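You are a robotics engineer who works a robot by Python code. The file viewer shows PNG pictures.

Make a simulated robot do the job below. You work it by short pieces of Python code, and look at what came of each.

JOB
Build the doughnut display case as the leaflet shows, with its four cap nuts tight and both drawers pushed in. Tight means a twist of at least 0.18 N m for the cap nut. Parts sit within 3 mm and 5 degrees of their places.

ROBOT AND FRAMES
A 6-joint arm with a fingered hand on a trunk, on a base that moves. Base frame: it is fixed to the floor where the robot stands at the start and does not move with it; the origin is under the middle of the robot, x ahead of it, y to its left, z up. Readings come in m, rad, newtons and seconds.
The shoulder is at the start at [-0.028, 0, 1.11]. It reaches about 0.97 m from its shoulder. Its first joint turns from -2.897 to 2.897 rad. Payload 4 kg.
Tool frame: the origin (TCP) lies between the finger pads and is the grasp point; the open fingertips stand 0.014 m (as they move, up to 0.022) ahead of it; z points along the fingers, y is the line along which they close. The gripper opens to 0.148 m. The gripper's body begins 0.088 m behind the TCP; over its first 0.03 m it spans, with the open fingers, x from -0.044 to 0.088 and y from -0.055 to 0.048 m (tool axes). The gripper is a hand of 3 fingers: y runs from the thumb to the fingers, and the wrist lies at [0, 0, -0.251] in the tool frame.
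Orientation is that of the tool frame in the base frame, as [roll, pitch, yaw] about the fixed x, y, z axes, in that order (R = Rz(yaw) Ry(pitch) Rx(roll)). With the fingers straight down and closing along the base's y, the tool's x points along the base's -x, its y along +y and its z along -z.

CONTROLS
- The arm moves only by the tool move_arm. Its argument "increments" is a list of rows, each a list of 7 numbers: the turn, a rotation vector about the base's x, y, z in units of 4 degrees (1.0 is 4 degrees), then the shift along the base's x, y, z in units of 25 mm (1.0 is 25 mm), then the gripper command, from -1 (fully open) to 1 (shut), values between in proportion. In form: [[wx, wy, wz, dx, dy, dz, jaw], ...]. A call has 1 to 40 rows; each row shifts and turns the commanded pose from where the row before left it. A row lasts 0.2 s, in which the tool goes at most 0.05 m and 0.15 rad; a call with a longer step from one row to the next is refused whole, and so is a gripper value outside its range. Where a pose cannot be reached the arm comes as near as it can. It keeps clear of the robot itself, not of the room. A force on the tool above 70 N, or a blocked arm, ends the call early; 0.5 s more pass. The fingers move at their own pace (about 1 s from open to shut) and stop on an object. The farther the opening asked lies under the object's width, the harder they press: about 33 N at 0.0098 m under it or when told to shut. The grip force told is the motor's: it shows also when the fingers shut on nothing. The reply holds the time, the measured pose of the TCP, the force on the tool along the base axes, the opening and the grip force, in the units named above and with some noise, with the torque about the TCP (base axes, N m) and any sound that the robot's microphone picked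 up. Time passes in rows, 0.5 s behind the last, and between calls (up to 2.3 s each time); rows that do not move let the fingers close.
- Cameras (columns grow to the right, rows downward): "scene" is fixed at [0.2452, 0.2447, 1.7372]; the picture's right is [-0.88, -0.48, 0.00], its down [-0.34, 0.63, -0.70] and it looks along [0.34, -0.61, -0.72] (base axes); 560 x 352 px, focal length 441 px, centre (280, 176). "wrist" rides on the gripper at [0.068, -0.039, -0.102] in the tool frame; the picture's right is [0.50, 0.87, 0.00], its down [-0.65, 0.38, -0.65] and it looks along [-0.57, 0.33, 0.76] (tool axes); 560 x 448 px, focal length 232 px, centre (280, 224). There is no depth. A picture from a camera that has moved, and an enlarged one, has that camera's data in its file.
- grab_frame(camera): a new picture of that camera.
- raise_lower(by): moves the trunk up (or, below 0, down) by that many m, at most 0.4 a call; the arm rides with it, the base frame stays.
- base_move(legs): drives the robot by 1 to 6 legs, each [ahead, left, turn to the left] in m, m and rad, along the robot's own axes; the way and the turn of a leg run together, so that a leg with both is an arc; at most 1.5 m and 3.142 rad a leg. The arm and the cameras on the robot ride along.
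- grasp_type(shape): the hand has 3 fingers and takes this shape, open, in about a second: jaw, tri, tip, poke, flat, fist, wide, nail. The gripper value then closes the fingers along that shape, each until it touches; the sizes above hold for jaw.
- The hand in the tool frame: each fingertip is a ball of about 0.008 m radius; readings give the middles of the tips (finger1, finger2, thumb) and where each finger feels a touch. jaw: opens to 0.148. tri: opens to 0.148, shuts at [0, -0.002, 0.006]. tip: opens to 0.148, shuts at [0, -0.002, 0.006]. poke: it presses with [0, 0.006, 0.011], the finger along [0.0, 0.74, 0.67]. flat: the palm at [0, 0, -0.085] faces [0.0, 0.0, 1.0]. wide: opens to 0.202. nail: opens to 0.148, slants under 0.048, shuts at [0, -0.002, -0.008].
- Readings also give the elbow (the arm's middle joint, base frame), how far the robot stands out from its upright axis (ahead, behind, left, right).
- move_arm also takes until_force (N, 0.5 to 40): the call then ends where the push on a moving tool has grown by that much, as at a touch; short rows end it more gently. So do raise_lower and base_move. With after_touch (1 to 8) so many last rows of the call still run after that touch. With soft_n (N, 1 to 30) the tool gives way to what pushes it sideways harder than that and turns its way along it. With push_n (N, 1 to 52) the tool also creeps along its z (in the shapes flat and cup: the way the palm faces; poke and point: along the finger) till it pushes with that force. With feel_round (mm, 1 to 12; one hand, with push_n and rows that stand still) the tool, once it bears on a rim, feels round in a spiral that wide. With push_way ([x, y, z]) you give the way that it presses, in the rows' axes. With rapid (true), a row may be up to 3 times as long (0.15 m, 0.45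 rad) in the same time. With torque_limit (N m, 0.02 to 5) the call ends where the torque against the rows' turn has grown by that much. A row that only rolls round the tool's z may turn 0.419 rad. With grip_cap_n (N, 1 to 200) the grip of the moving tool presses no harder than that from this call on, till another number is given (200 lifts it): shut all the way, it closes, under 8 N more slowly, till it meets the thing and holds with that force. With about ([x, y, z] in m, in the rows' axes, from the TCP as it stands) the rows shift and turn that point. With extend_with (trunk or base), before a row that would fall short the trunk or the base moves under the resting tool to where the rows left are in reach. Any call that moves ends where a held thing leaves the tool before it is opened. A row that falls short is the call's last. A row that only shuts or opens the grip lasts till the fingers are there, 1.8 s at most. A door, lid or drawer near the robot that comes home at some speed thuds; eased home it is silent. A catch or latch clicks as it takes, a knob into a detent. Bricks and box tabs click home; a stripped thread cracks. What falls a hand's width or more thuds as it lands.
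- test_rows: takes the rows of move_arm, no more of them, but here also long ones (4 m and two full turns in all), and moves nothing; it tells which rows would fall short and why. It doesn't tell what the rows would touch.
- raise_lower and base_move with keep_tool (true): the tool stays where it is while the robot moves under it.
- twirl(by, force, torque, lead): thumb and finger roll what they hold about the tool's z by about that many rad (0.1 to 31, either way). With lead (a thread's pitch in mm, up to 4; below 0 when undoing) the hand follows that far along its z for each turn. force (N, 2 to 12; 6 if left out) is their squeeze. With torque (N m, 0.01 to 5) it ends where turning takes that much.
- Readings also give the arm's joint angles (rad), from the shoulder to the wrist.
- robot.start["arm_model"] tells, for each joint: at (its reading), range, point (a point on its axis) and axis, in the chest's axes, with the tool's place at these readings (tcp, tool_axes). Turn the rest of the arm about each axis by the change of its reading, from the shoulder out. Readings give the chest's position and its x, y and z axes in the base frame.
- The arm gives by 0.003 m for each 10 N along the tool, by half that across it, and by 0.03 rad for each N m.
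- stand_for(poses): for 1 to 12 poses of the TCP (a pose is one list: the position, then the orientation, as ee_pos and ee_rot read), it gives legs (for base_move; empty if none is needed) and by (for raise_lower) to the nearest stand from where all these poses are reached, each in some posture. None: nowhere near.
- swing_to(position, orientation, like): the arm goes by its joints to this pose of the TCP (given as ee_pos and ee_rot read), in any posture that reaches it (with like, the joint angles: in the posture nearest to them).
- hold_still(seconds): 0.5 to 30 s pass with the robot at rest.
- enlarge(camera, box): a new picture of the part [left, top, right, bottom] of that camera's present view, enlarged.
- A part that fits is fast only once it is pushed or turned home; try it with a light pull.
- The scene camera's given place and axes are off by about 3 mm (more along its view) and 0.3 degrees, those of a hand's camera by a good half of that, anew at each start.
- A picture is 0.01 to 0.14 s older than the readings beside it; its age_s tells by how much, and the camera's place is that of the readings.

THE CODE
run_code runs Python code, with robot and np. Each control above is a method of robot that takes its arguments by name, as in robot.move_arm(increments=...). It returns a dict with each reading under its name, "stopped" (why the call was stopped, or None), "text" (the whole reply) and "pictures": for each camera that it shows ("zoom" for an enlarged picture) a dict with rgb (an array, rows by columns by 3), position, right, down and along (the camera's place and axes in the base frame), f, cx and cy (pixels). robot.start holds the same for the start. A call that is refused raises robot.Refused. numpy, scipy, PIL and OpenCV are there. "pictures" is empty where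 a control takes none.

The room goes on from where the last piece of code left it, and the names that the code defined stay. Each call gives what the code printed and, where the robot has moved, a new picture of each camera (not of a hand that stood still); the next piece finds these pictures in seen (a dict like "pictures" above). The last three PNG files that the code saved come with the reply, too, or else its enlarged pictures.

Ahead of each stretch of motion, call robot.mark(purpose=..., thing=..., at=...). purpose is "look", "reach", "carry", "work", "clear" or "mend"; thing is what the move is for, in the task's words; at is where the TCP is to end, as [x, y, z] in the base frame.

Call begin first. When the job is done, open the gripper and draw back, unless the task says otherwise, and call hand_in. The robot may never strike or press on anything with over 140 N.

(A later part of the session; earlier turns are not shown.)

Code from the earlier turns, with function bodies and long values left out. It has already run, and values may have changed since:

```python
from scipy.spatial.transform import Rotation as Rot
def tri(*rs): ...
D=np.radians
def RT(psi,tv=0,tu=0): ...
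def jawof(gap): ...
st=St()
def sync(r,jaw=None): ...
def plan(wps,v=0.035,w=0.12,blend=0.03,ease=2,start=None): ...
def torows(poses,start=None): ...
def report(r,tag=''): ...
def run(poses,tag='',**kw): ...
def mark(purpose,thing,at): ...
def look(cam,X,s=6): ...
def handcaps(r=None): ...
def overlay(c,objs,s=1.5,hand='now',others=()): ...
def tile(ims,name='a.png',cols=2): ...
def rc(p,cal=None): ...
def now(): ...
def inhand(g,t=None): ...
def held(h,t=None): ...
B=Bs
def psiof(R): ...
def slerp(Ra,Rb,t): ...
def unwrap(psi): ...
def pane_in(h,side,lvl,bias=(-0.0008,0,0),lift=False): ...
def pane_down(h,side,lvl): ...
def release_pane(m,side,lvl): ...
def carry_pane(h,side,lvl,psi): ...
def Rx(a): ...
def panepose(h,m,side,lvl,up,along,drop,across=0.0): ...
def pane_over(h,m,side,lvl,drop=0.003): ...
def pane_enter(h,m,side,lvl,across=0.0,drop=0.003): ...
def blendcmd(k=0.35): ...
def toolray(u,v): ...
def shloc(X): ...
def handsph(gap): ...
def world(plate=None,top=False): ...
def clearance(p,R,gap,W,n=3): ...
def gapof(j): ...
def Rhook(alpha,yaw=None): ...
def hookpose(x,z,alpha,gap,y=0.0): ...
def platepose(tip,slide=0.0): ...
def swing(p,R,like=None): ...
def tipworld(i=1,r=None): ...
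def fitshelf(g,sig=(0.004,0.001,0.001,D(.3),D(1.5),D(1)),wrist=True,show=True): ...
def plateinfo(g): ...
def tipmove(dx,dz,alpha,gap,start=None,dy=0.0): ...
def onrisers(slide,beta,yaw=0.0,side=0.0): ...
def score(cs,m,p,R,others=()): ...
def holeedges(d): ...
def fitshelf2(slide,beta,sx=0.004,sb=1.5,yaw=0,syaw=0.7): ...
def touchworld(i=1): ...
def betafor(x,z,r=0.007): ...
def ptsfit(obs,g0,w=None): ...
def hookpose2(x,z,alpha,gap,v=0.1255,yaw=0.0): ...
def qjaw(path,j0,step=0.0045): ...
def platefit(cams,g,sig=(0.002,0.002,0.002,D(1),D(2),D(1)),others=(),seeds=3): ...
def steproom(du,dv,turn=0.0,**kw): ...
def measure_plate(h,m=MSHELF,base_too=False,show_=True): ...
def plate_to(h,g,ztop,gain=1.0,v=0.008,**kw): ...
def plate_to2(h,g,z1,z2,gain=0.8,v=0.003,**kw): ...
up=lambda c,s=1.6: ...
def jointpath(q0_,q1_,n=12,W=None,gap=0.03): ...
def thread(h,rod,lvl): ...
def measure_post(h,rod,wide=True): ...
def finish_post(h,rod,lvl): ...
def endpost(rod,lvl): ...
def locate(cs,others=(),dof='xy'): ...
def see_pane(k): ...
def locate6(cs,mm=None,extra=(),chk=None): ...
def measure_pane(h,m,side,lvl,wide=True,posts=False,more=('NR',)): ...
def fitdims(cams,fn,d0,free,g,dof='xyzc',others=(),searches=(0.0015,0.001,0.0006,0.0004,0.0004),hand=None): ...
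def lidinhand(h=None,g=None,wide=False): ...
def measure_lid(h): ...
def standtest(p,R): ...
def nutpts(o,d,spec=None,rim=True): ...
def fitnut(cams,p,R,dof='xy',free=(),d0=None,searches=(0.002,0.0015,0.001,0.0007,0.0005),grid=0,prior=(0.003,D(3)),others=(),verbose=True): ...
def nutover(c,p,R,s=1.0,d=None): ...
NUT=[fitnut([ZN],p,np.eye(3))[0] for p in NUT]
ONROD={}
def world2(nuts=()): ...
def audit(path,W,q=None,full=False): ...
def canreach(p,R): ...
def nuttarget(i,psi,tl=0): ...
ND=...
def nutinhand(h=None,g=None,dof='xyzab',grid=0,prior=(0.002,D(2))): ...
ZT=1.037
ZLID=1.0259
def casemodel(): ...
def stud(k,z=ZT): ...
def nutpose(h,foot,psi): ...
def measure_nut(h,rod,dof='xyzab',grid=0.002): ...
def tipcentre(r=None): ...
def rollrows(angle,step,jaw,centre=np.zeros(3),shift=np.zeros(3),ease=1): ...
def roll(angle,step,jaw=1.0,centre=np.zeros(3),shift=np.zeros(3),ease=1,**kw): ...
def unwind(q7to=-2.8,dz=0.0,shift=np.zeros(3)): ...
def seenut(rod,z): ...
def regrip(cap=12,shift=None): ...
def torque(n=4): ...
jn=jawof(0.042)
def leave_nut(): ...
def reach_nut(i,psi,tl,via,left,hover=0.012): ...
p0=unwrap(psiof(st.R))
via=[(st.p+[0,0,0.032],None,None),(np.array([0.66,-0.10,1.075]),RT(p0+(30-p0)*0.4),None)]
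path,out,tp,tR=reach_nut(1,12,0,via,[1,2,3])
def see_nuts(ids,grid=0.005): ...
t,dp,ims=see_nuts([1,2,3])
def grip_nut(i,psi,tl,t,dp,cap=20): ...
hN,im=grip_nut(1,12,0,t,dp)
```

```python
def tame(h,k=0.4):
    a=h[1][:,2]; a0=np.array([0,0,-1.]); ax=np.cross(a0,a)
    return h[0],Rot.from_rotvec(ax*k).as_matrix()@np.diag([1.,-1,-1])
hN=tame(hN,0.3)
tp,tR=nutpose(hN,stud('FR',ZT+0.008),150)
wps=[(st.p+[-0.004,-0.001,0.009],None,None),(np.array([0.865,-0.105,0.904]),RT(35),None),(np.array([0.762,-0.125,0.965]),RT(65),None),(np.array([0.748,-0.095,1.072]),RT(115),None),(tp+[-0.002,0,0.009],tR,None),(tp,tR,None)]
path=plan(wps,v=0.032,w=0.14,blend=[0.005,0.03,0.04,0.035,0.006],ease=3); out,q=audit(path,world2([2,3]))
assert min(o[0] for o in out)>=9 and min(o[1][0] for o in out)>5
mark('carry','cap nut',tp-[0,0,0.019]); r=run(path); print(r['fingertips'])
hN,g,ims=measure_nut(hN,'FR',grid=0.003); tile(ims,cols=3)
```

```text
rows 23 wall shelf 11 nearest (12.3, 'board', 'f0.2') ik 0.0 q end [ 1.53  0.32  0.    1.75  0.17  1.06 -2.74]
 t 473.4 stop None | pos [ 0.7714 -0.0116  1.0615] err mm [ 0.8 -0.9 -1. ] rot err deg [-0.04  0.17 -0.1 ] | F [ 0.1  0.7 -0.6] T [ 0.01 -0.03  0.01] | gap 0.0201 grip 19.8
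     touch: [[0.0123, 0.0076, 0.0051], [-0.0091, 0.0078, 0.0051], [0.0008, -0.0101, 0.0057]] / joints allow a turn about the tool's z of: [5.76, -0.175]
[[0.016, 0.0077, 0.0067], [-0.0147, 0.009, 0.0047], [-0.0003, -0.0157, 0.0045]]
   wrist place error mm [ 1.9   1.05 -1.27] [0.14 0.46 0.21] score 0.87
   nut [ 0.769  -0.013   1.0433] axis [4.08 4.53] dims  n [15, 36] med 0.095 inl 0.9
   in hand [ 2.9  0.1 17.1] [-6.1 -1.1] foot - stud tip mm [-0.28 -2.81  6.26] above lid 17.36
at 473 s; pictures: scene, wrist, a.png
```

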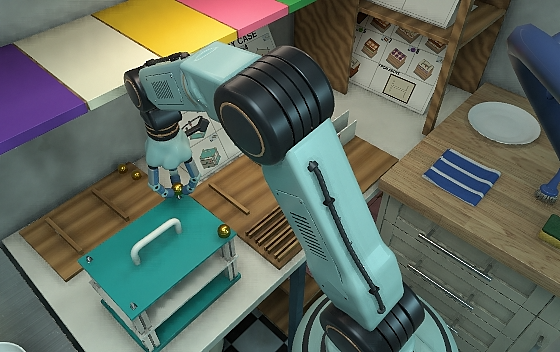

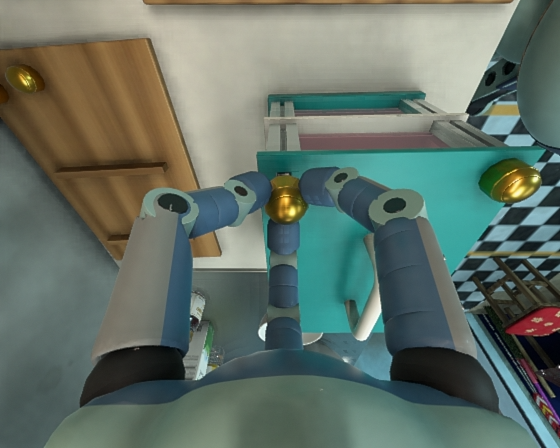

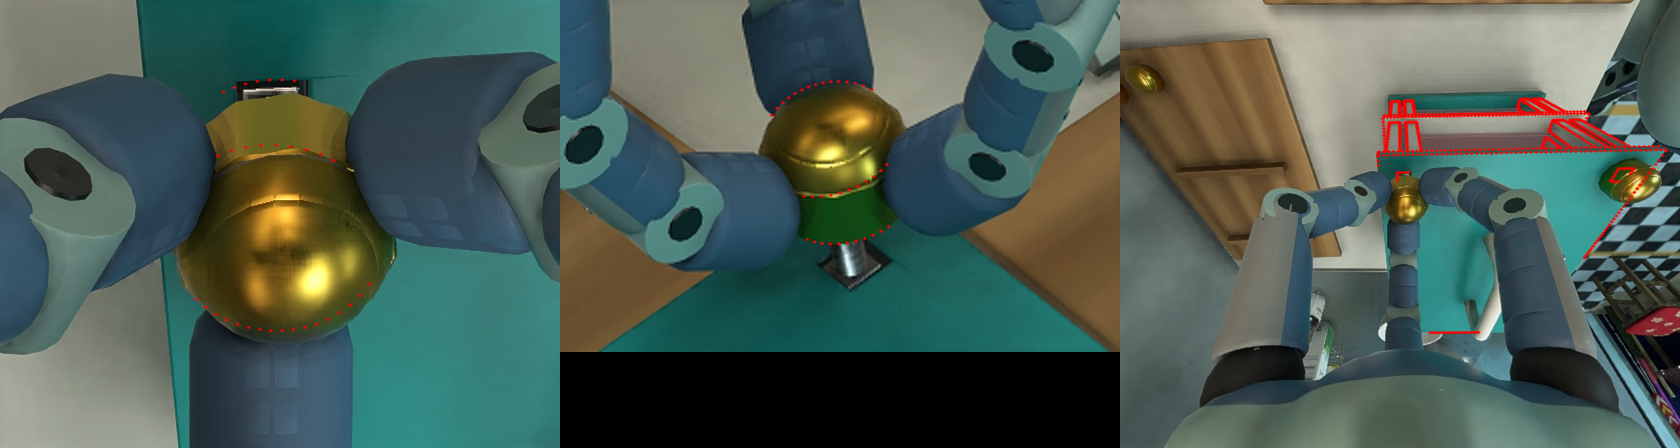

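```python
def measure_nut(h,rod,dof='xyzab'):
    t=now(); g=held(h,t); mm=casemodel()
    cs=[look('wrist',g[0]+[0,0,0.008],5),look('scene',g[0]+[0,0,0.005],12),rc(robot.grab_frame(camera='wrist')['pictures']['wrist']),look('wrist',stud(rod,ZLID),3)]
    nb=dict(pts=np.zeros((1,3)),tan=np.array([[1.,0,0]]),boxes=[(np.array([0,0,0.01]),np.array([0.012,0.012,0.011]))])
    g=fitnut(cs[:1],*g,dof='xy',searches=(0.0012,0.0008,0.0005),verbose=False)[:2]; h=inhand(g,t)
    Tf=locate6(cs,mm,extra=[(nb,*g)]+[(nb,stud(k,ZLID),np.eye(3)) for k in ONROD]); t=Tf(t); g=held(h,t)
    d=g[0]-cs[0]['o']; d/=np.linalg.norm(d); best=None
    for s in (-0.002,-0.001,0,0.001,0.002):
        p,R,_=fitnut(cs[:2],g[0]+d*s,g[1],dof=dof,searches=(0.001,0.0007,0.0005),prior=(0.002,D(1.0)),verbose=False)
        sc_=sum(score([c],nutpts(R.T@(c['o']-p),ND)[0],p,R) for c in cs[:2])
        if best is None or sc_>best[0]+0.02: best=(sc_,p,R)
    _,p,R=best; h=inhand((p,R),t); st.pc,st.Rc=st.p.copy(),st.R.copy(); st.p,st.R=t
    print('   score',round(best[0],2),'in hand',np.round(h[0]*1000,1),np.round(np.degrees(h[1][:2,2]),1),'foot - stud tip mm',np.round((p-stud(rod))*1000,2),'above lid',round((p[2]-ZLID)*1000,2),'axis',np.round(np.degrees(R[:2,2]),1))
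    return h,(p,R),[nutover(cs[0],p,R),nutover(cs[1],p,R),overlay(cs[2],[(mm,*B)],1.0)]
st.p,st.R=st.pc,st.Rc
hN,g,ims=measure_nut((np.array([0.0003,0.0015,0.0175]),np.diag([1.,-1,-1])),'FR'); tile(ims,cols=3)
```

```text
wrist place error mm [ 1.98  1.08 -1.38] [0.15 0.48 0.24] score 0.88
   score 1.82 in hand [ 2.1  1.2 16. ] [-1.7 -0.9] foot - stud tip mm [-0.82 -1.5   7.31] above lid 18.41 axis [1.7 0.7]
at 473 s; pictures: a.png
```

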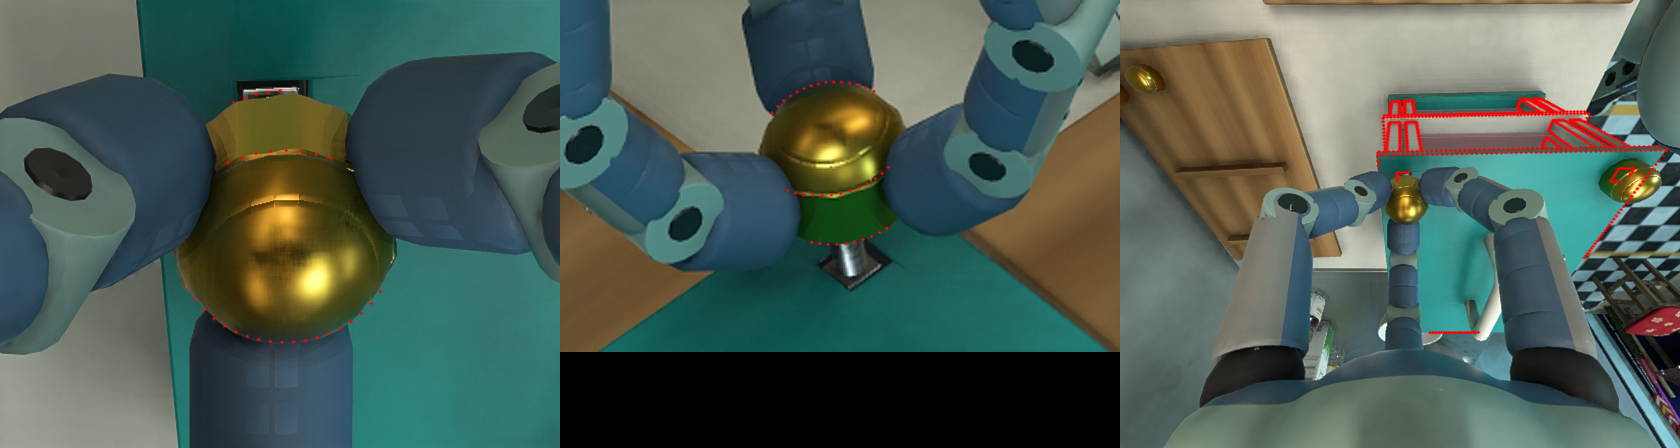

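```python
def lower_nut(h,g,rod,gain=0.75,psi=150):
    hv=tame(h,0.3); off=np.array([0.0004,0.0001,0]); xy=g[0]+gain*(stud(rod)+off-g[0])
    R=nutpose(hv,xy,psi)[1]; R=slerp(st.R,R,0.6); t0=np.r_[xy[:2],min(ZT+0.003,g[0][2]-0.001)]-R@h[0]; t1=np.r_[xy[:2],ZLID+0.0012]-R@h[0]
    r=run(plan([(t0,R,None),(t1,R,None)],v=0.0025,ease=1,blend=0.001),until_force=2.5); print(r['fingertips'])
    return measure_nut(h,rod)
hN,g,ims=lower_nut(hN,g,'FR'); tile(ims,cols=3)
```

```text
t 475.6 stop stopped in row 8: the force on the tool changed by as much as was asked; the commanded pose now lies on the row's line, as far along as the tool got | pos [ 0.7726 -0.0104  1.0465] err mm [ 1.2 -1.   3.4] rot err deg [-0.18 -0.02 -0.2 ] | F [-0.9 -0.2 -0.1] T [-0.01  0.06  0.  ] | gap 0.0203 grip 20.1
     touch: [[0.0119, 0.0073, 0.005], [-0.01, 0.0076, 0.0052], [0.001, -0.0106, 0.0059]] / joints allow a turn about the tool's z of: [5.76, -0.175] / stopped in row 8: the force on the tool changed by as much as was asked; the commanded pose now lies on the row's line, as far along as the tool got
[[0.016, 0.0077, 0.0067], [-0.0147, 0.009, 0.0047], [-0.0003, -0.0157, 0.0045]]
   wrist place error mm [ 1.38 -0.01 -0.91] [0.06 0.39 0.32] score 0.87
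   score 1.81 in hand [ 2.4  1.3 15.6] [-4.7 -2.3] foot - stud tip mm [-0.   -0.33 -8.53] above lid 2.57 axis [4.4 2.8]
at 476 s; pictures: scene, wrist, a.png
```

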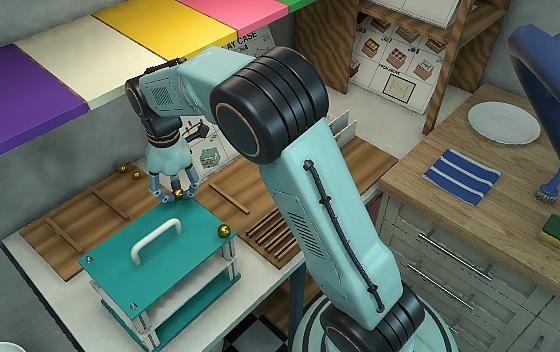

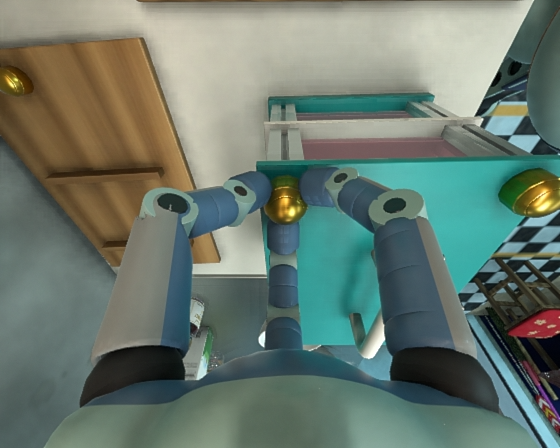

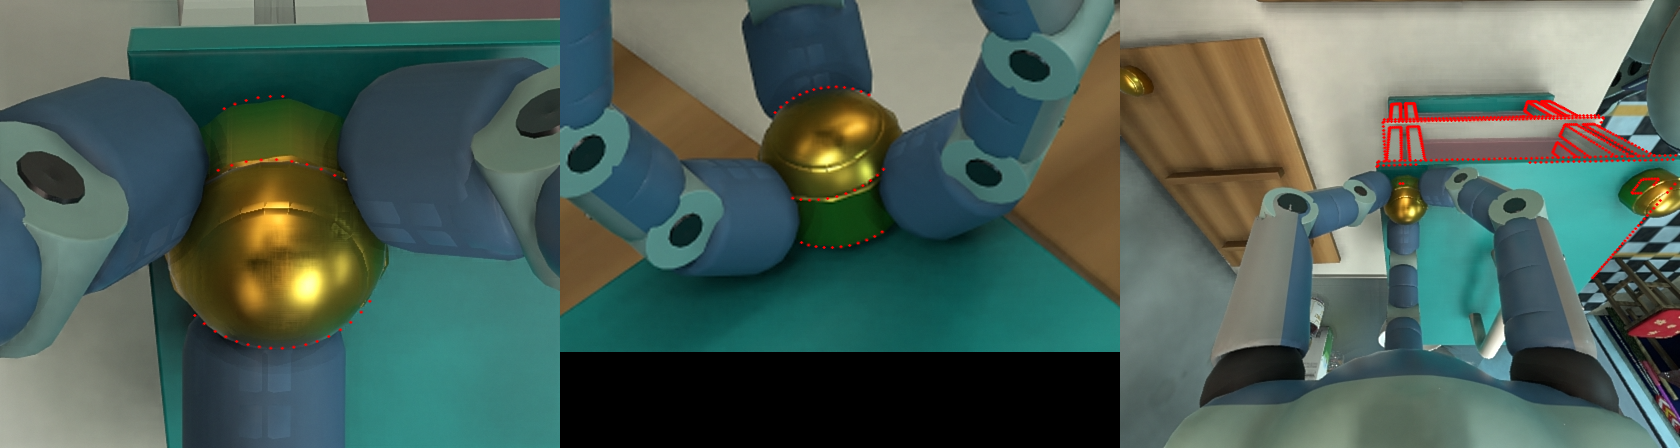

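```python
def thinhand():
    caps,arm=handcaps(); return [(a,b,0.0085 if x<0.02 else x) for a,b,x in caps],arm
t=now(); gw=held(hN,t); cw=look('wrist',gw[0]+[0,0,0.01],7); cS=look('scene',g[0]+[0,0,0.01],20); cw['hand']=cS['hand']=thinhand(); ims=[]
for c,p in ((cw,gw[0]),(cS,g[0])):
    a=fitnut([c],p+[0.0007,0.0004,0],np.eye(3),dof='xy',searches=(0.001,0.0007,0.0005)); b=fitnut([c],*a[:2],dof='xyab',searches=(0.001,0.0007,0.0005),prior=(0.002,D(6)))
    ims+=[nutover(c,*a[:2],1.3),nutover(c,*b[:2],1.3)]
tile(ims,cols=2)
```

```text
nut [ 0.7698 -0.0099  1.0293] axis [0. 0.] dims  n [45] med 0.15 inl 0.71
   nut [ 0.7691 -0.0102  1.0293] axis [4.   1.29] dims  n [44] med 0.097 inl 0.8
   nut [ 0.7697 -0.0101  1.0285] axis [0. 0.] dims  n [41] med 0.111 inl 0.9
   nut [ 0.7699 -0.0102  1.0285] axis [-0.66  0.15] dims  n [40] med 0.105 inl 0.88
at 476 s; pictures: a.png
```

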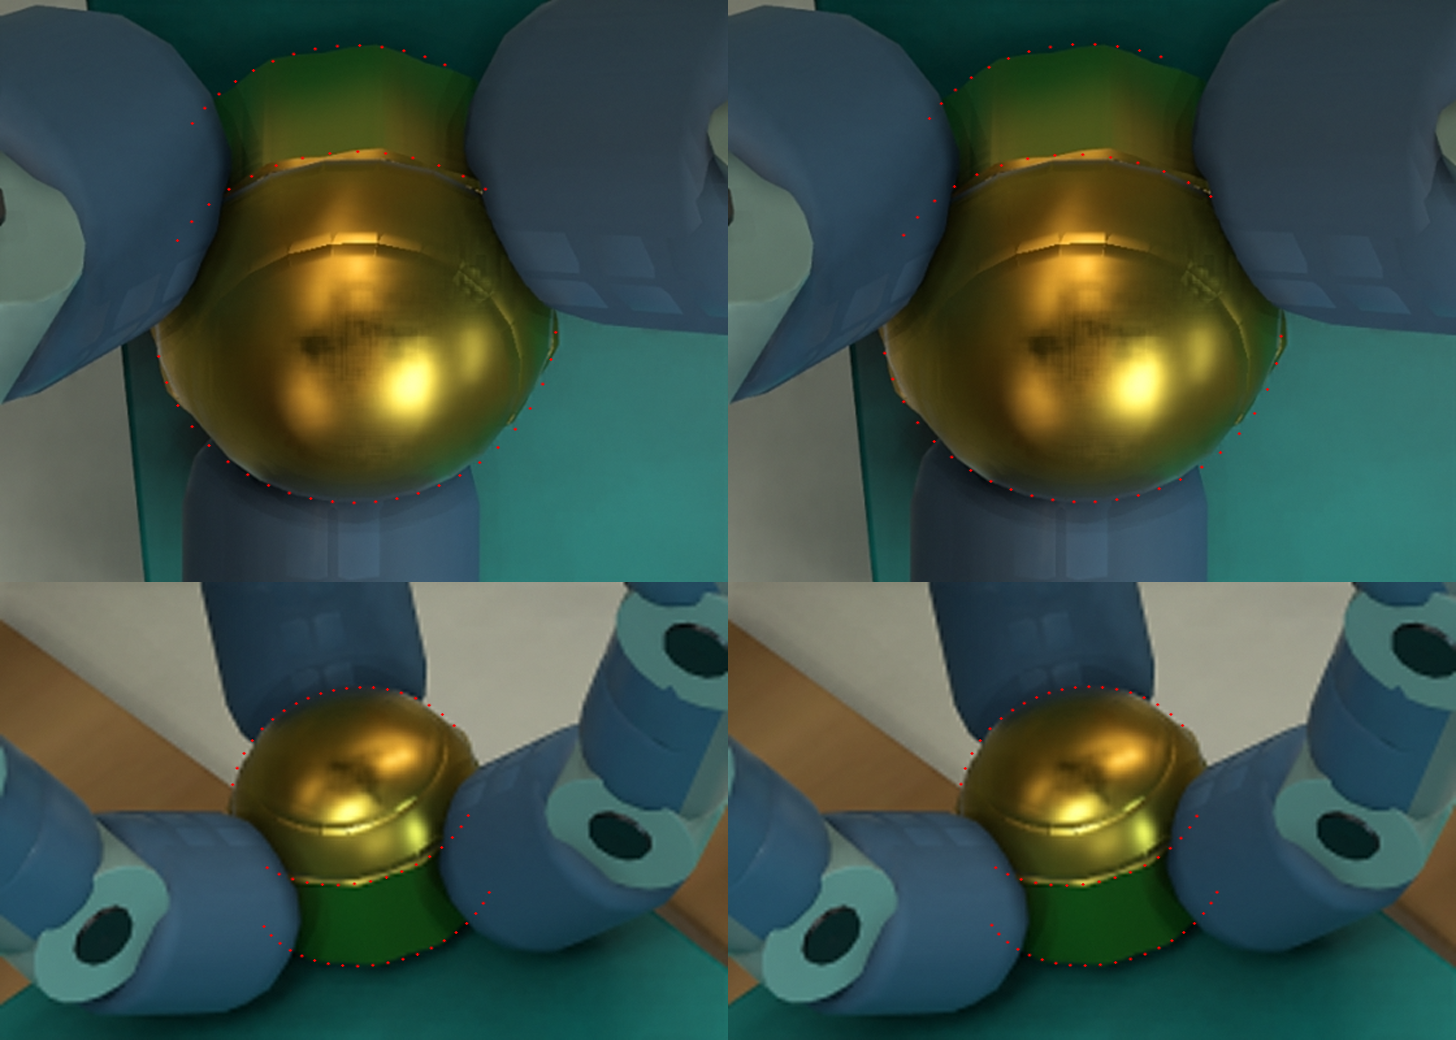

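```python
mark('work','cap nut',st.p)
r=roll(2.86-st.r['joint angles'][6],0.3,centre=tipcentre()*0.8,push_n=1.5,torque_limit=0.12,grip_cap_n=12)
if not r['stopped']:
    r=unwind(-2.84,dz=0.0018)
    h,ps,ims=seenut('FR',ZLID+0.0018); tile(ims,cols=2)
```

```text
t 480.0 turned 5.59 q7 2.857 dz mm 0.1 pos [ 0.7715 -0.0098  1.0466] F [-0.2  0.1  0.4] T [ 0.003 -0.01   0.01 ] gap 0.0198 grip 12.3 | stop None
       fingertips: [[0.016, 0.0077, 0.0067], [-0.015, 0.0092, 0.0059], [-0.0003, -0.0157, 0.0045]] / touch: [[0.0108, 0.0063, 0.0051], [-0.0101, 0.0078, 0.0053], [0.0018, -0.011, 0.0036]]
   t 484.3 q7 -2.848 pos [ 0.7734 -0.0113  1.0466] gap 0.0343 stop None None
   nut [ 0.7693 -0.0102  1.028 ] axis [0. 0.] dims  n [71] med 0.129 inl 0.83
   nut [ 0.7699 -0.0106  1.0297] axis [0. 0.] dims  n [81] med 0.113 inl 0.9
   nut above lid (scene) mm 2.1 nut in hand [ 1.5  2.2 18. ]
at 484 s; pictures: scene, wrist, a.png
```

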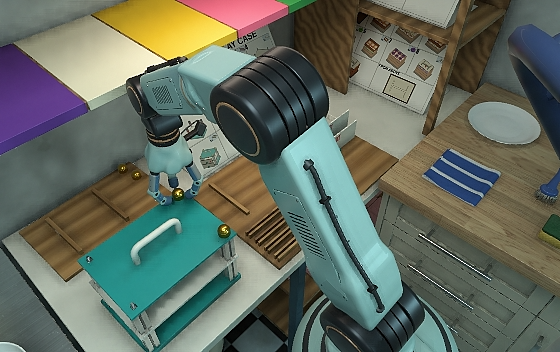

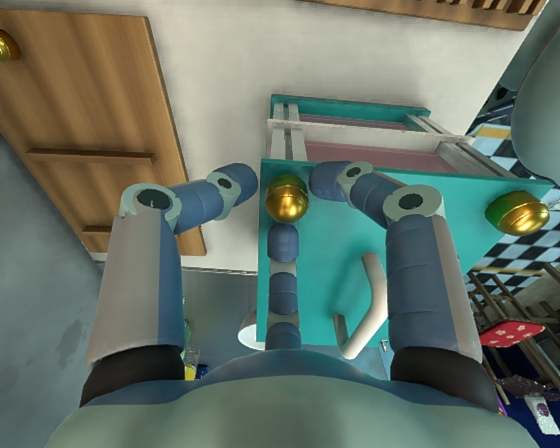

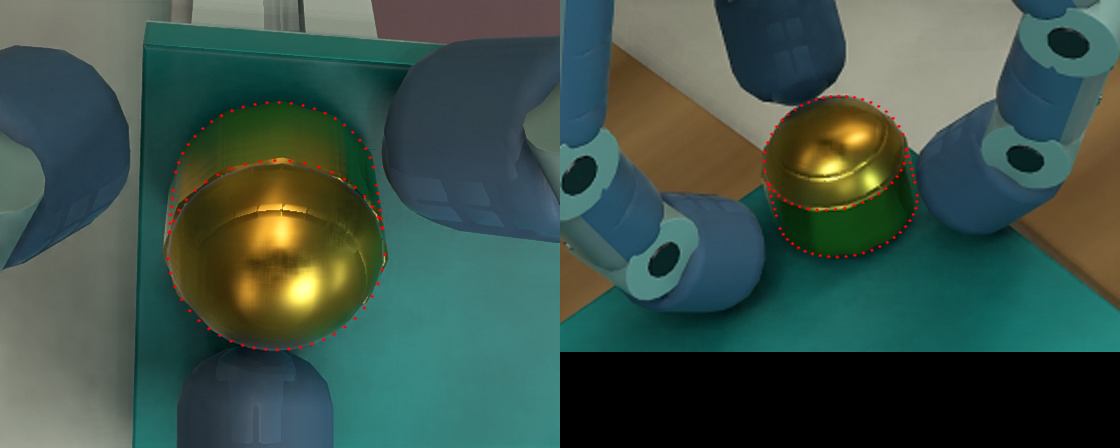

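```python
print(st.r['clock'], st.p, st.r['joint angles'])
BIAS=np.array([0.0001,0.0012,0])
def centring(h,k=0.6):
    d=(h[0]-BIAS)*[1,1,0]; return st.R@d*k if np.linalg.norm(d)>0.001 else None
r=regrip(12,centring(h))
r=roll(2.86-st.r['joint angles'][6],0.3,centre=tipcentre()*0.8,push_n=1.5,torque_limit=0.12)
if not r['stopped']:
    r=unwind(-2.84,dz=0.0015)
    h,ps,ims=seenut('FR',ZLID+0.0012); tile(ims,cols=2)
```

```text
484.3 [ 0.7734 -0.0113  1.0466] [1.527, 0.342, 0.0, 1.775, 0.187, 1.016, -2.848]
   t 485.9 grip 12.2 gap 0.0207 centre [0.2 0.2 0. ] touch z [0.0059, 0.0056, 0.0038] F [-0.33, 0.12, 0.03]
   t 490.5 turned 5.71 q7 2.869 dz mm -1.7 pos [ 0.7706 -0.0102  1.0453] F [-1.4  2.1  1.7] T [0.001 0.073 0.   ] gap 0.022 grip 12.2 | stop None
       fingertips: [[0.0162, 0.0095, 0.0058], [-0.0153, 0.0079, 0.0048], [-0.0004, -0.0169, 0.0052]] / touch: [[0.0122, 0.0058, 0.0054], [-0.0092, 0.0086, 0.0052], [-0.0003, -0.0124, 0.0037]]
   t 494.8 q7 -2.855 pos [ 0.7705 -0.0097  1.0446] gap 0.0332 stop None None
   nut [ 0.7693 -0.0102  1.0271] axis [0. 0.] dims  n [76] med 0.184 inl 0.84
   nut [ 0.7702 -0.0109  1.0278] axis [0. 0.] dims  n [82] med 0.148 inl 0.89
   nut above lid (scene) mm 1.24 nut in hand [ 0.8  0.8 17.5]
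at 495 s; pictures: scene, wrist, a.png
```

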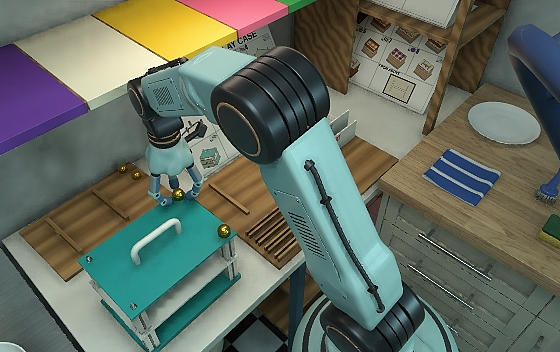

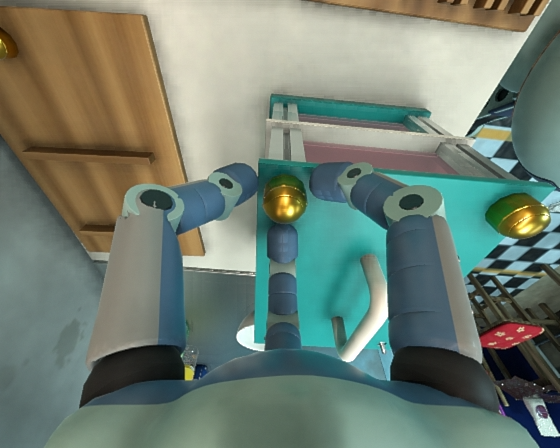

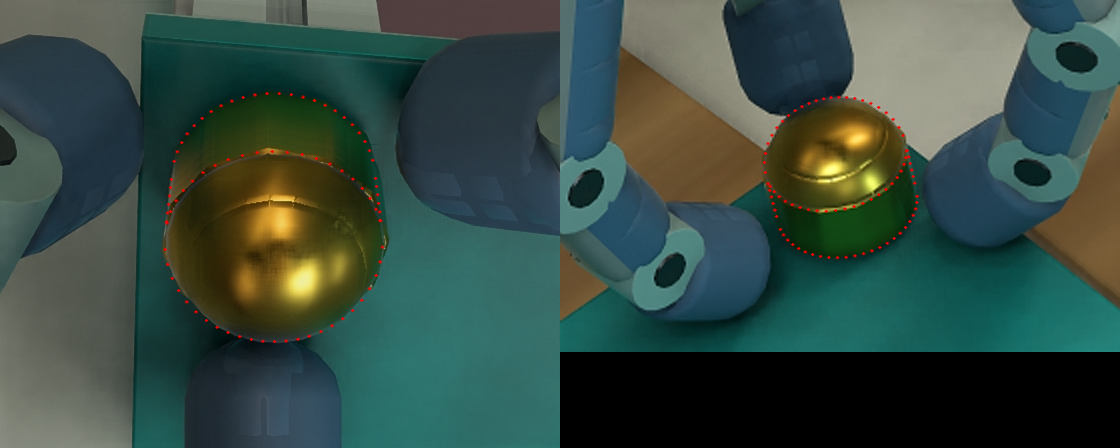

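```python
def gripshift(h,zwant=0.0192):
    d=(h[0]-BIAS)*[1,1,0]; s=st.R@d*0.6 if np.linalg.norm(d)>0.001 else np.zeros(3); s[2]=np.clip(zwant-h[0][2],-0.002,0.003)
    return s if np.linalg.norm(s)>0.0007 else None
r=regrip(12,gripshift(h))
r=roll(2.86-st.r['joint angles'][6],0.3,centre=tipcentre()*0.8,push_n=1.5,torque_limit=0.12)
if not r['stopped']:
    r=unwind(-2.84,dz=0.0022)
    h,ps,ims=seenut('FR',ZLID+0.0004); tile(ims,cols=2)
```

```text
t 496.1 grip 8.2 gap 0.0203 centre [0.5 0.8 0. ] touch z [0.0065, 0.0054, 0.0056] F [0.16, -0.59, -0.01]
   t 500.8 turned 5.72 q7 2.869 dz mm -1.1 pos [ 0.77   -0.0093  1.0452] F [-2.5 -1.3  0.4] T [0.016 0.056 0.07 ] gap 0.0202 grip 11.9 | stop None
       fingertips: [[0.0162, 0.0086, 0.0051], [-0.0155, 0.0092, 0.0062], [0.0, -0.0168, 0.0053]] / touch: [[0.0132, 0.0065, 0.004], [-0.0111, 0.0049, 0.0052], [-0.0004, -0.0127, 0.0047]]
   t 505.0 q7 -2.845 pos [ 0.7717 -0.0104  1.0468] gap 0.0339 stop None None
   nut [ 0.7693 -0.0102  1.0262] axis [0. 0.] dims  n [68] med 0.156 inl 0.82
   nut [ 0.7706 -0.009   1.0277] axis [0. 0.] dims  n [81] med 0.131 inl 0.85
   nut above lid (scene) mm 0.3 nut in hand [ 1.1  0.6 19.3]
at 505 s; pictures: scene, wrist, a.png
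```

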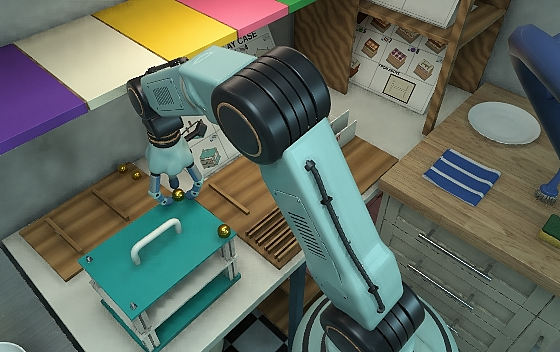

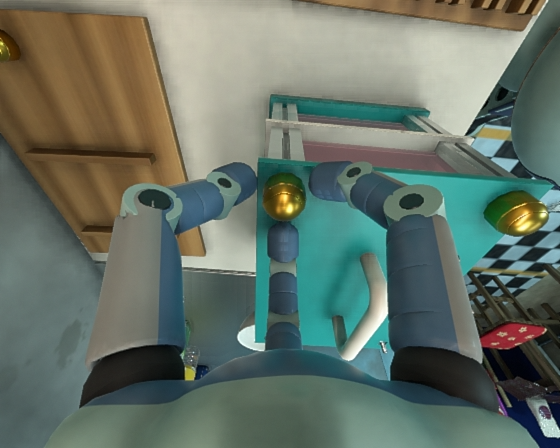

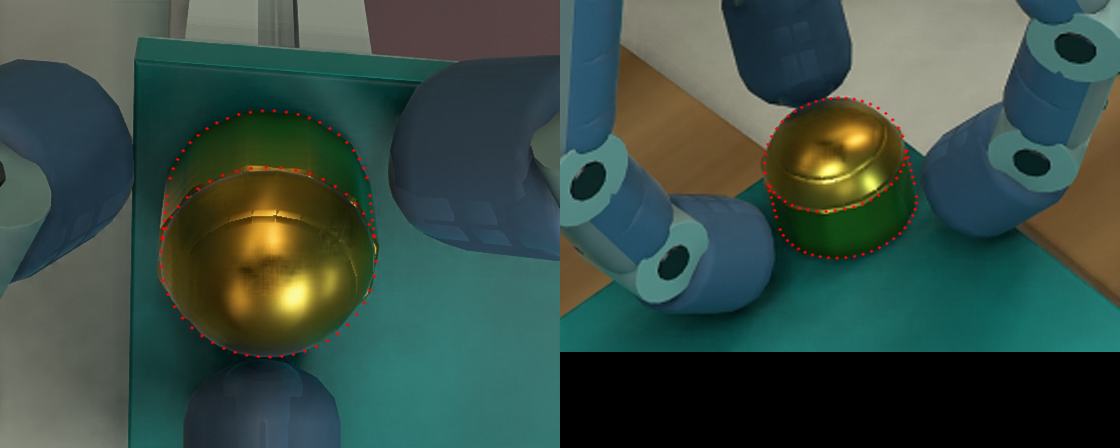

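```python
def tighten(target=0.31):
    r=roll(2.86-st.r['joint angles'][6],0.16,centre=tipcentre()*0.8,push_n=1.5,torque_limit=0.14)
    if not r['stopped']: return None
    T=r['ft_torque'][2]*0.5+0.5*0.1
    for k in range(3):
        room_=2.9-st.r['joint angles'][6]
        if room_<0.15: return None
        r=roll(min(1.2,room_),0.05,centre=tipcentre()*0.8,torque_limit=float(np.clip(target+0.02-T,0.08,0.24)),grip_cap_n=28)
        T=torque(2)
        if T>0.265: return T
    return T
r=regrip(18,gripshift(h))
T=tighten(); print(T)
tile([look('scene',stud('FR'),12)['rgb'],look('wrist',stud('FR'),5)['rgb']],cols=2)
```

```text
t 506.3 grip 12.8 gap 0.0206 centre [0.8 0.4 0. ] touch z [0.0046, 0.0053, 0.0055] F [0.77, -0.4, 0.3]
   t 511.7 turned 3.44 q7 0.604 dz mm -0.7 pos [ 0.7694 -0.0102  1.0447] F [ 0.  -0.1  0.4] T [ 0.013 -0.048  0.16 ] gap 0.0198 grip 18.7 | stop stopped in row 23: the torque grew by the amount asked; the commanded pose is now the measured one
       fingertips: [[0.0165, 0.0094, 0.0054], [-0.0142, 0.0095, 0.0046], [0.0, -0.016, 0.0064]] / touch: [[0.012, 0.0081, 0.0047], [-0.0103, 0.0069, 0.0037], [-0.0005, -0.0112, 0.0044]]
   t 517.5 turned 0.61 q7 1.211 dz mm -0.9 pos [ 0.7678 -0.0111  1.0438] F [-0.3  0.1  0.4] T [ 0.054 -0.048  0.22 ] gap 0.02 grip 28.1 | stop stopped in row 15: the torque grew by the amount asked; the commanded pose is now the measured one
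       fingertips: [[0.0157, 0.0093, 0.005], [-0.0119, 0.0087, 0.0037], [0.0, -0.016, 0.0064]] / touch: [[0.0123, 0.0057, 0.0048], [-0.0089, 0.0066, 0.0043], [-0.0001, -0.0112, 0.0042]]
   torque [0.28, 0.24] 0.26 tips [[0.0157, 0.0093, 0.005], [-0.0134, 0.0092, 0.0039], [0.0, -0.016, 0.0064]]
   t 519.4 turned 0.03 q7 1.244 dz mm 0.1 pos [ 0.768  -0.0112  1.0439] F [ 0.2 -1.3  0. ] T [ 0.015 -0.017  0.25 ] gap 0.0201 grip 27.5 | stop stopped in row 3: the torque grew by the amount asked; the commanded pose is now the measured one
       fingertips: [[0.0157, 0.0093, 0.005], [-0.0134, 0.0092, 0.0039], [0.0, -0.016, 0.0064]] / touch: [[0.0124, 0.0052, 0.0034], [-0.0098, 0.0056, 0.0037], [-0.0005, -0.0118, 0.0045]]
   torque [0.28, 0.31] 0.295 tips [[0.0151, 0.009, 0.0046], [-0.0124, 0.0081, 0.0034], [0.0, -0.016, 0.0064]]
0.29500000000000004
at 520 s; pictures: scene, wrist, a.png
```

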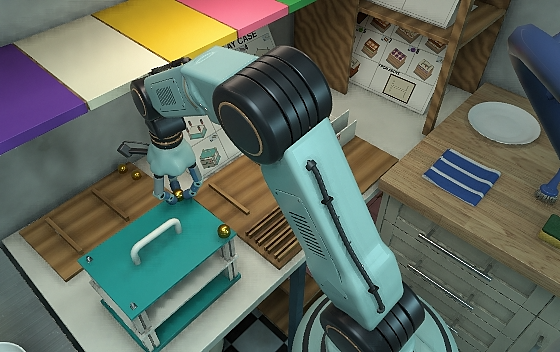

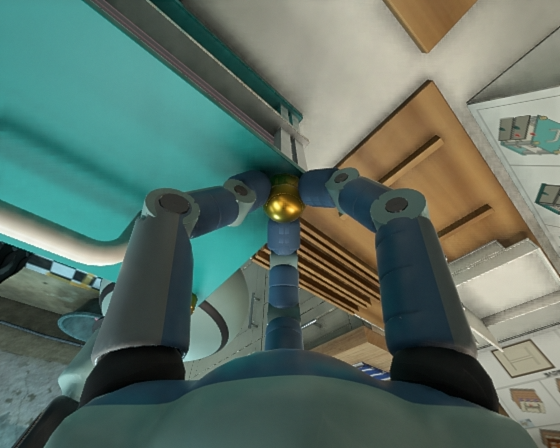

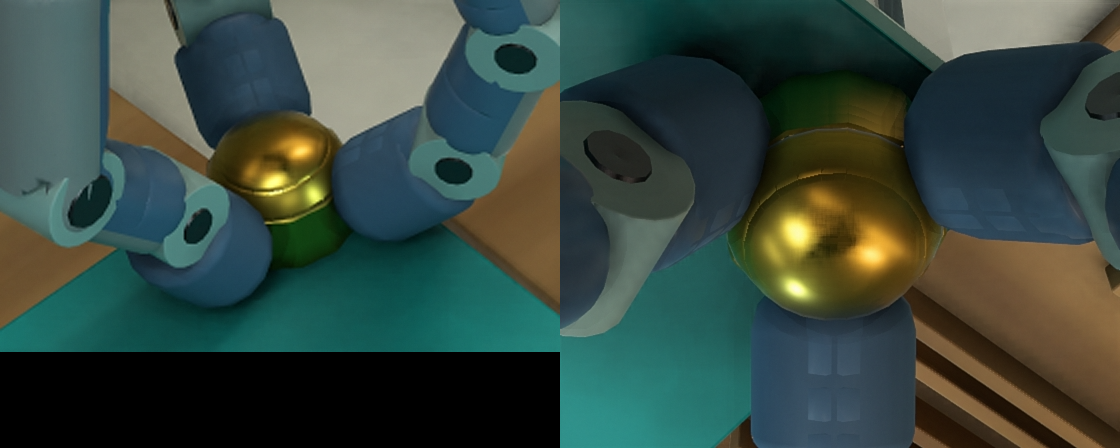

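```python
ONROD['FR']=0.28; GZ=0.0145
leave_nut()
p0=unwrap(psiof(st.R)); print(p0)
via=[(st.p+[-0.001,0,0.032],None,None),(np.array([0.755,-0.10,1.072]),RT(p0+(30-p0)*0.5),None)]
path,out,tp,tR=reach_nut(2,3,7.5,via,[2,3],hover=0.013)
for a,b in zip(path,out): print(np.round(a[0],3),b[0],b[1],b[3])
print(robot.test_rows(increments=torows(path+[(tp,tR,jn)]))['text'])
```

```text
t 521.6 stop None | pos [ 0.7684 -0.0102  1.0424] err mm [0. 0. 0.] rot err deg [0. 0. 0.] | F [1.3 0.1 0.2] T [-0.04 -0.02  0.06] | gap 0.042 grip 0.0
     mean force: [0.36, -1.02, 0.42] / joints allow a turn about the tool's z of: [1.745, -4.189]
-80.13989813519788
rows 27 wall shelf 10 nearest (2.9, 'nut2', 'f0.2') ik 0.0 q end [ 1.53  1.32  0.    0.38  0.16  1.31 -0.11]
[ 0.768 -0.01   1.051] 20 (5.0, 'nutFR', 'f1.2') 1.79
[ 0.768 -0.01   1.067] 20 (11.0, 'nutFR', 'f1.2') 1.77
[ 0.766 -0.017  1.074] 21 (15.5, 'nutFR', 'f2.2') 1.76
[ 0.765 -0.03   1.074] 22 (13.4, 'nutFR', 'f2.2') 1.76
[ 0.763 -0.043  1.074] 23 (14.6, 'nutFR', 'f2.2') 1.76
[ 0.761 -0.056  1.073] 24 (19.0, 'nutFR', 'f2.2') 1.76
[ 0.759 -0.069  1.073] 26 (30.1, 'nutFR', 'f2.2') 1.77
[ 0.758 -0.082  1.072] 27 (43.9, 'nutFR', 'f0.2') 1.77
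[ 0.756 -0.094  1.07 ] 27 (50.7, 'nutFR', 'f0.2') 1.77
[ 0.756 -0.101  1.062] 24 (52.8, 'nutFR', 'f0.2') 1.78
[ 0.757 -0.106  1.047] 22 (47.4, 'nutFR', 'f0.1') 1.79
[ 0.759 -0.109  1.032] 20 (40.1, 'nutFR', 'f0.1') 1.81
[ 0.76  -0.113  1.017] 19 (32.8, 'nutFR', 'f0.0') 1.82
[ 0.762 -0.117  1.001] 22 (30.5, 'case', 'f0.0') 1.83
[ 0.763 -0.12   0.986] 29 (27.9, 'case', 'f0.0') 1.84
[ 0.768 -0.122  0.97 ] 37 (29.3, 'case', 'f0.0') 1.83
[ 0.785 -0.121  0.953] 39 (28.1, 'case', 'f0.0') 1.79
[ 0.811 -0.117  0.936] 35 (29.7, 'case', 'cam') 1.71
[ 0.84  -0.111  0.918] 32 (20.2, 'rboard', 'f2.2') 1.63
[ 0.869 -0.104  0.907] 26 (10.7, 'rboard', 'f2.2') 1.52
[ 0.901 -0.094  0.905] 16 (14.8, 'rboard', 'f1.2') 1.4
[ 0.933 -0.083  0.905] 10 (21.5, 'board', 'f0.2') 1.26
[ 0.965 -0.073  0.904] 11 (17.9, 'board', 'f2.2') 1.11
[ 0.996 -0.062  0.904] 15 (16.6, 'board', 'f2.2') 0.92
[ 1.02  -0.054  0.904] 26 (2.9, 'nut2', 'f0.2') 0.72
[ 1.036 -0.048  0.903] 42 (6.5, 'nut2', 'f0.2') 0.54
[ 1.044 -0.045  0.903] 57 (8.0, 'nut2', 'f1.2') 0.38
every row is in reach
fingertips at the last pose, as now bent (base frame): [[1.016, -0.292, 0.888], [1.006, -0.342, 0.888], [0.969, -0.308, 0.882]]
at 522 s; pictures: scene, wrist
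```

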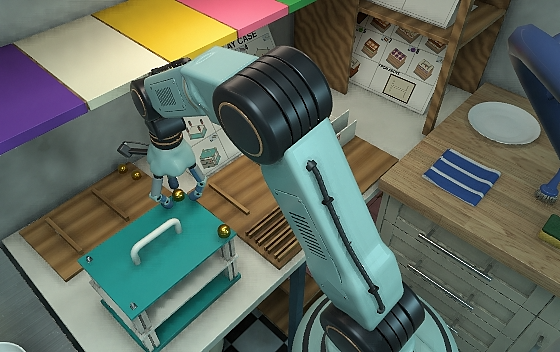

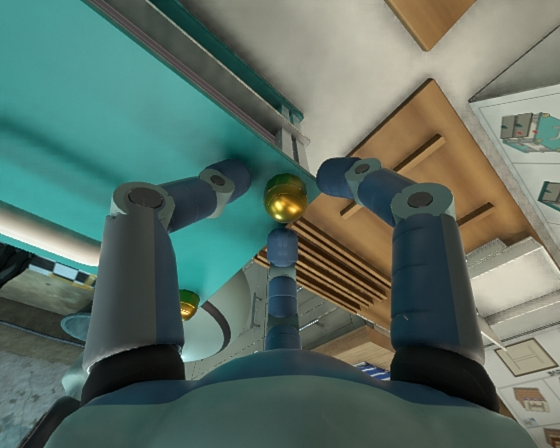

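```python
def reach_nut(i,psi,tl,via,left,hover=0.012,side=0.008,zmid=0.902):
    tp,tR=nuttarget(i,psi,tl); R30=RT(30,-tl*0.3)
    wps=via+[(np.array([0.765,-0.125,0.965]),RT(30),None),(np.array([0.858,-0.108,0.906]),R30,None),(np.array([max(tp[0]-0.055,0.91),tp[1]-side,zmid]),slerp(R30,tR,0.9),None),(tp+[0,0,hover],tR,None)]
    path=plan(wps,v=0.034,w=0.14,blend=[0.012]+[0.04]*(len(via)-1)+[0.04,0.03,0.015],ease=3); out,q=audit(path,world2(left))
    return path,out,tp,tR
path,out,tp,tR=reach_nut(2,3,8.5,via,[2,3],hover=0.012)
assert min(o[0] for o in out)>=10 and min(o[1][0] for o in out)>2
mark('reach','cap nut',tp); r=run(path); print(r['joint angles'])
t,dp,ims=see_nuts([2,3]); tile(ims,cols=2)
```

```text
rows 27 wall shelf 11 nearest (5.0, 'nutFR', 'f1.2') ik 0.0 q end [ 1.53  1.27  0.    0.49  0.16  1.23 -0.12]
 t 527.7 stop None | pos [ 1.0449 -0.0436  0.9042] err mm [1.2 1.4 1.8] rot err deg [0.03 0.21 0.01] | F [-0.6  0.4  0.1] T [ 0.03 -0.01 -0.03] | gap 0.0421 grip 0.0
     joints allow a turn about the tool's z of: [3.142, -2.793]
[1.531, 1.279, 0.0, 0.469, 0.159, 1.244, -0.12]
   nut [ 1.0452 -0.0447  0.87  ] axis [0. 0.] dims  n [66] med 0.133 inl 0.79
   nut [ 1.0944 -0.0334  0.87  ] axis [0. 0.] dims  n [16] med 0.074 inl 0.88
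   camera place error [-0.47 -0.34 -0.21]
at 528 s; pictures: scene, wrist, a.png
```

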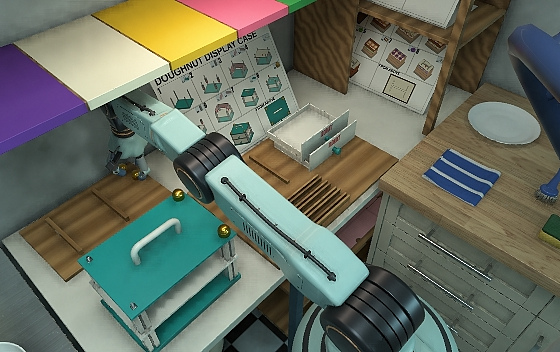

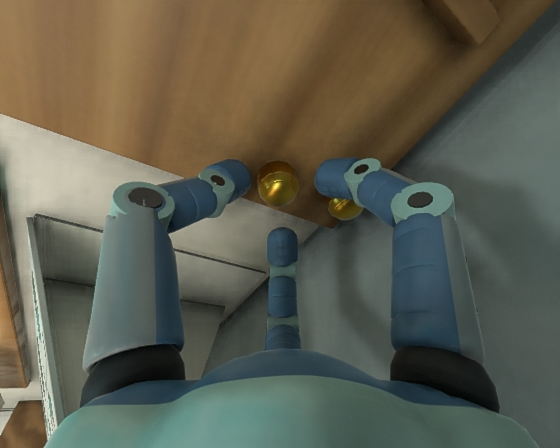

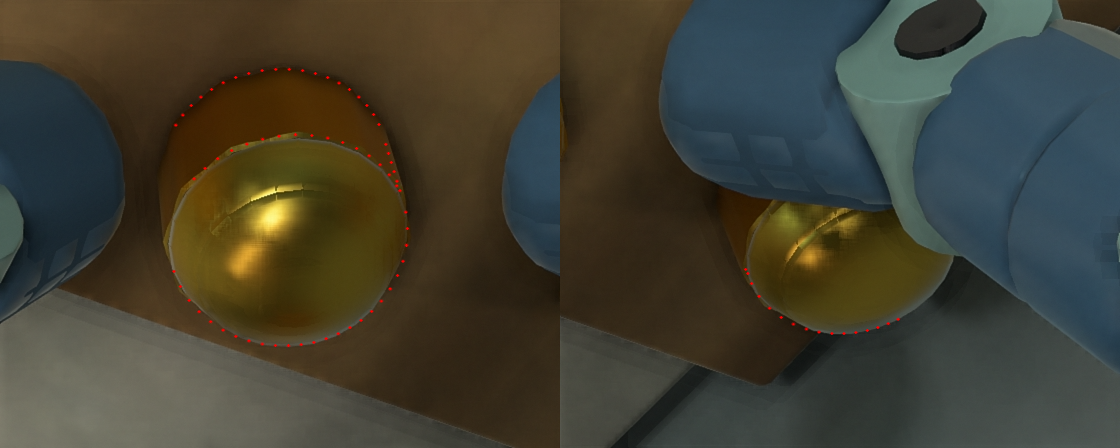

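```python
def grip_nut(i,psi,tl,t,dp,cap=20,gap=0.034):
    st.pc,st.Rc=st.p.copy(),st.R.copy(); st.p,st.R=t[0]+dp,t[1]; blendcmd(0.3)
    tp,tR=nuttarget(i,psi,tl); tp-=tR[:,1]*0.001
    r=run(plan([(tp,tR,jawof(gap))],v=0.004,ease=1),until_force=2.5)
    r=run([(st.p,st.R,1.0)]*3,grip_cap_n=cap); print(r['fingertips'])
    t=now(); c=look('wrist',NUT[i]-dp+[0,0,0.01],6); c['hand']=thinhand()
    p,R,_=fitnut([c],NUT[i]-dp,np.eye(3),dof='xy',grid=0.003); h=inhand((p,R),t); print('   in hand',np.round(h[0]*1000,1),np.round(np.degrees(h[1][:2,2]),1))
    return h,[nutover(c,p,R),look('scene',NUT[i]+[0,0,0.01],14)['rgb']]
hN,ims=grip_nut(2,3,8.5,t,dp,cap=16); tile(ims,cols=2)
```

```text
t 529.0 stop None | pos [ 1.0423 -0.0468  0.8905] err mm [-0.4 -1.8  0.2] rot err deg [-0.41 -0.16 -0.39] | F [ 0.3 -0.3  0.4] T [-0.    0.01 -0.02] | gap 0.0334 grip 0.0
     joints allow a turn about the tool's z of: [3.142, -2.793]
 t 530.7 stop None | pos [ 1.0429 -0.0454  0.8909] err mm [ 0.2 -0.4  0.6] rot err deg [-0.29 -0.21 -0.5 ] | F [0.3 0.1 1. ] T [-0.01 -0.05 -0.02] | gap 0.0205 grip 13.6
     mean force: [0.09, 0.19, 0.37] / touch: [[0.0116, 0.0062, 0.0069], [-0.0113, 0.0063, 0.0069], [0.0007, -0.0118, 0.0059]] / joints allow a turn about the tool's z of: [3.142, -2.793]
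[[0.0161, 0.0099, 0.0064], [-0.0147, 0.0088, 0.0049], [-0.0001, -0.0167, 0.0051]]
   nut [ 1.0436 -0.0444  0.8702] axis [0. 0.] dims  n [43] med 0.108 inl 0.93
   in hand [ 0.4 -0.6 20.9] [-0.7  8.7]
at 531 s; pictures: scene, wrist, a.png
```

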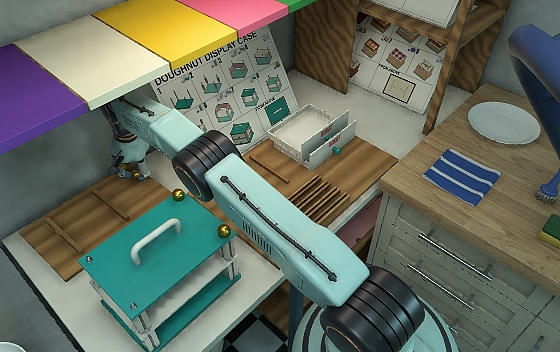

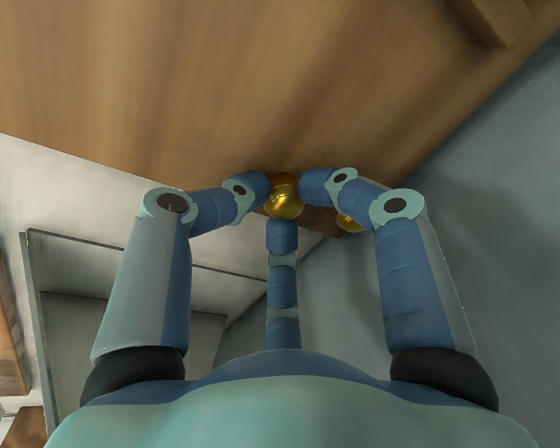

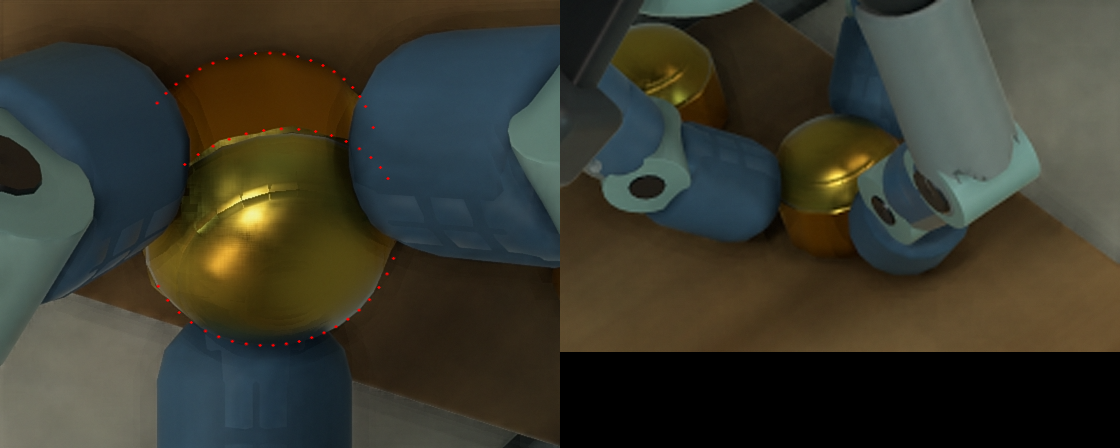

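```python
tp,tR=nutpose(hN,stud('NL',ZT+0.008),175)
mark('carry','cap nut',tp-[0,0,0.019])
path=plan([(st.p+[-0.005,0,0.009],None,None),(np.array([0.945,-0.066,0.901]),RT(20,-6),None)],v=0.028,blend=0.005,ease=2); out,q=audit(path,world2([3]))
r=run(path,grip_cap_n=20); print(r['fingertips'])
t=now(); g=held(hN,t); c=look('wrist',g[0]+[0,0,0.01],6); c['hand']=thinhand()
p,R,_=fitnut([c],*g,dof='xyzab',prior=(0.002,D(4))); h2=inhand((p,R),t); print(np.round(h2[0]*1000,1),np.round(np.degrees(h2[1][:2,2]),1))
tile([nutover(c,*g),nutover(c,p,R)],cols=2)
```

```text
rows 6 wall shelf 12 nearest (11.0, 'board', 'f2.2') ik 0.0 q end [ 1.57  0.91  0.    1.24  0.2   0.9  -0.53]
 t 532.4 stop None | pos [ 0.9435 -0.0672  0.9009] err mm [-1.5 -1.2 -0.1] rot err deg [-0.2  -0.33 -0.18] | F [-1.2  0.3 -1.1] T [ 0.04 -0.03 -0.01] | gap 0.0212 grip 20.0
     touch: [[0.0111, 0.0069, 0.0067], [-0.0114, 0.0062, 0.0068], [0.0006, -0.0106, 0.0048]] / joints allow a turn about the tool's z of: [3.491, -2.443]
[[0.0148, 0.009, 0.0053], [-0.0147, 0.0087, 0.006], [0.0003, -0.0159, 0.0053]]
   nut [ 0.9451 -0.0675  0.8789] axis [5.68 3.61] dims  n [46] med 0.086 inl 0.91
[-0.  -0.8 22. ] [-0.7 12.4]
at 532 s; pictures: scene, wrist, a.png
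```

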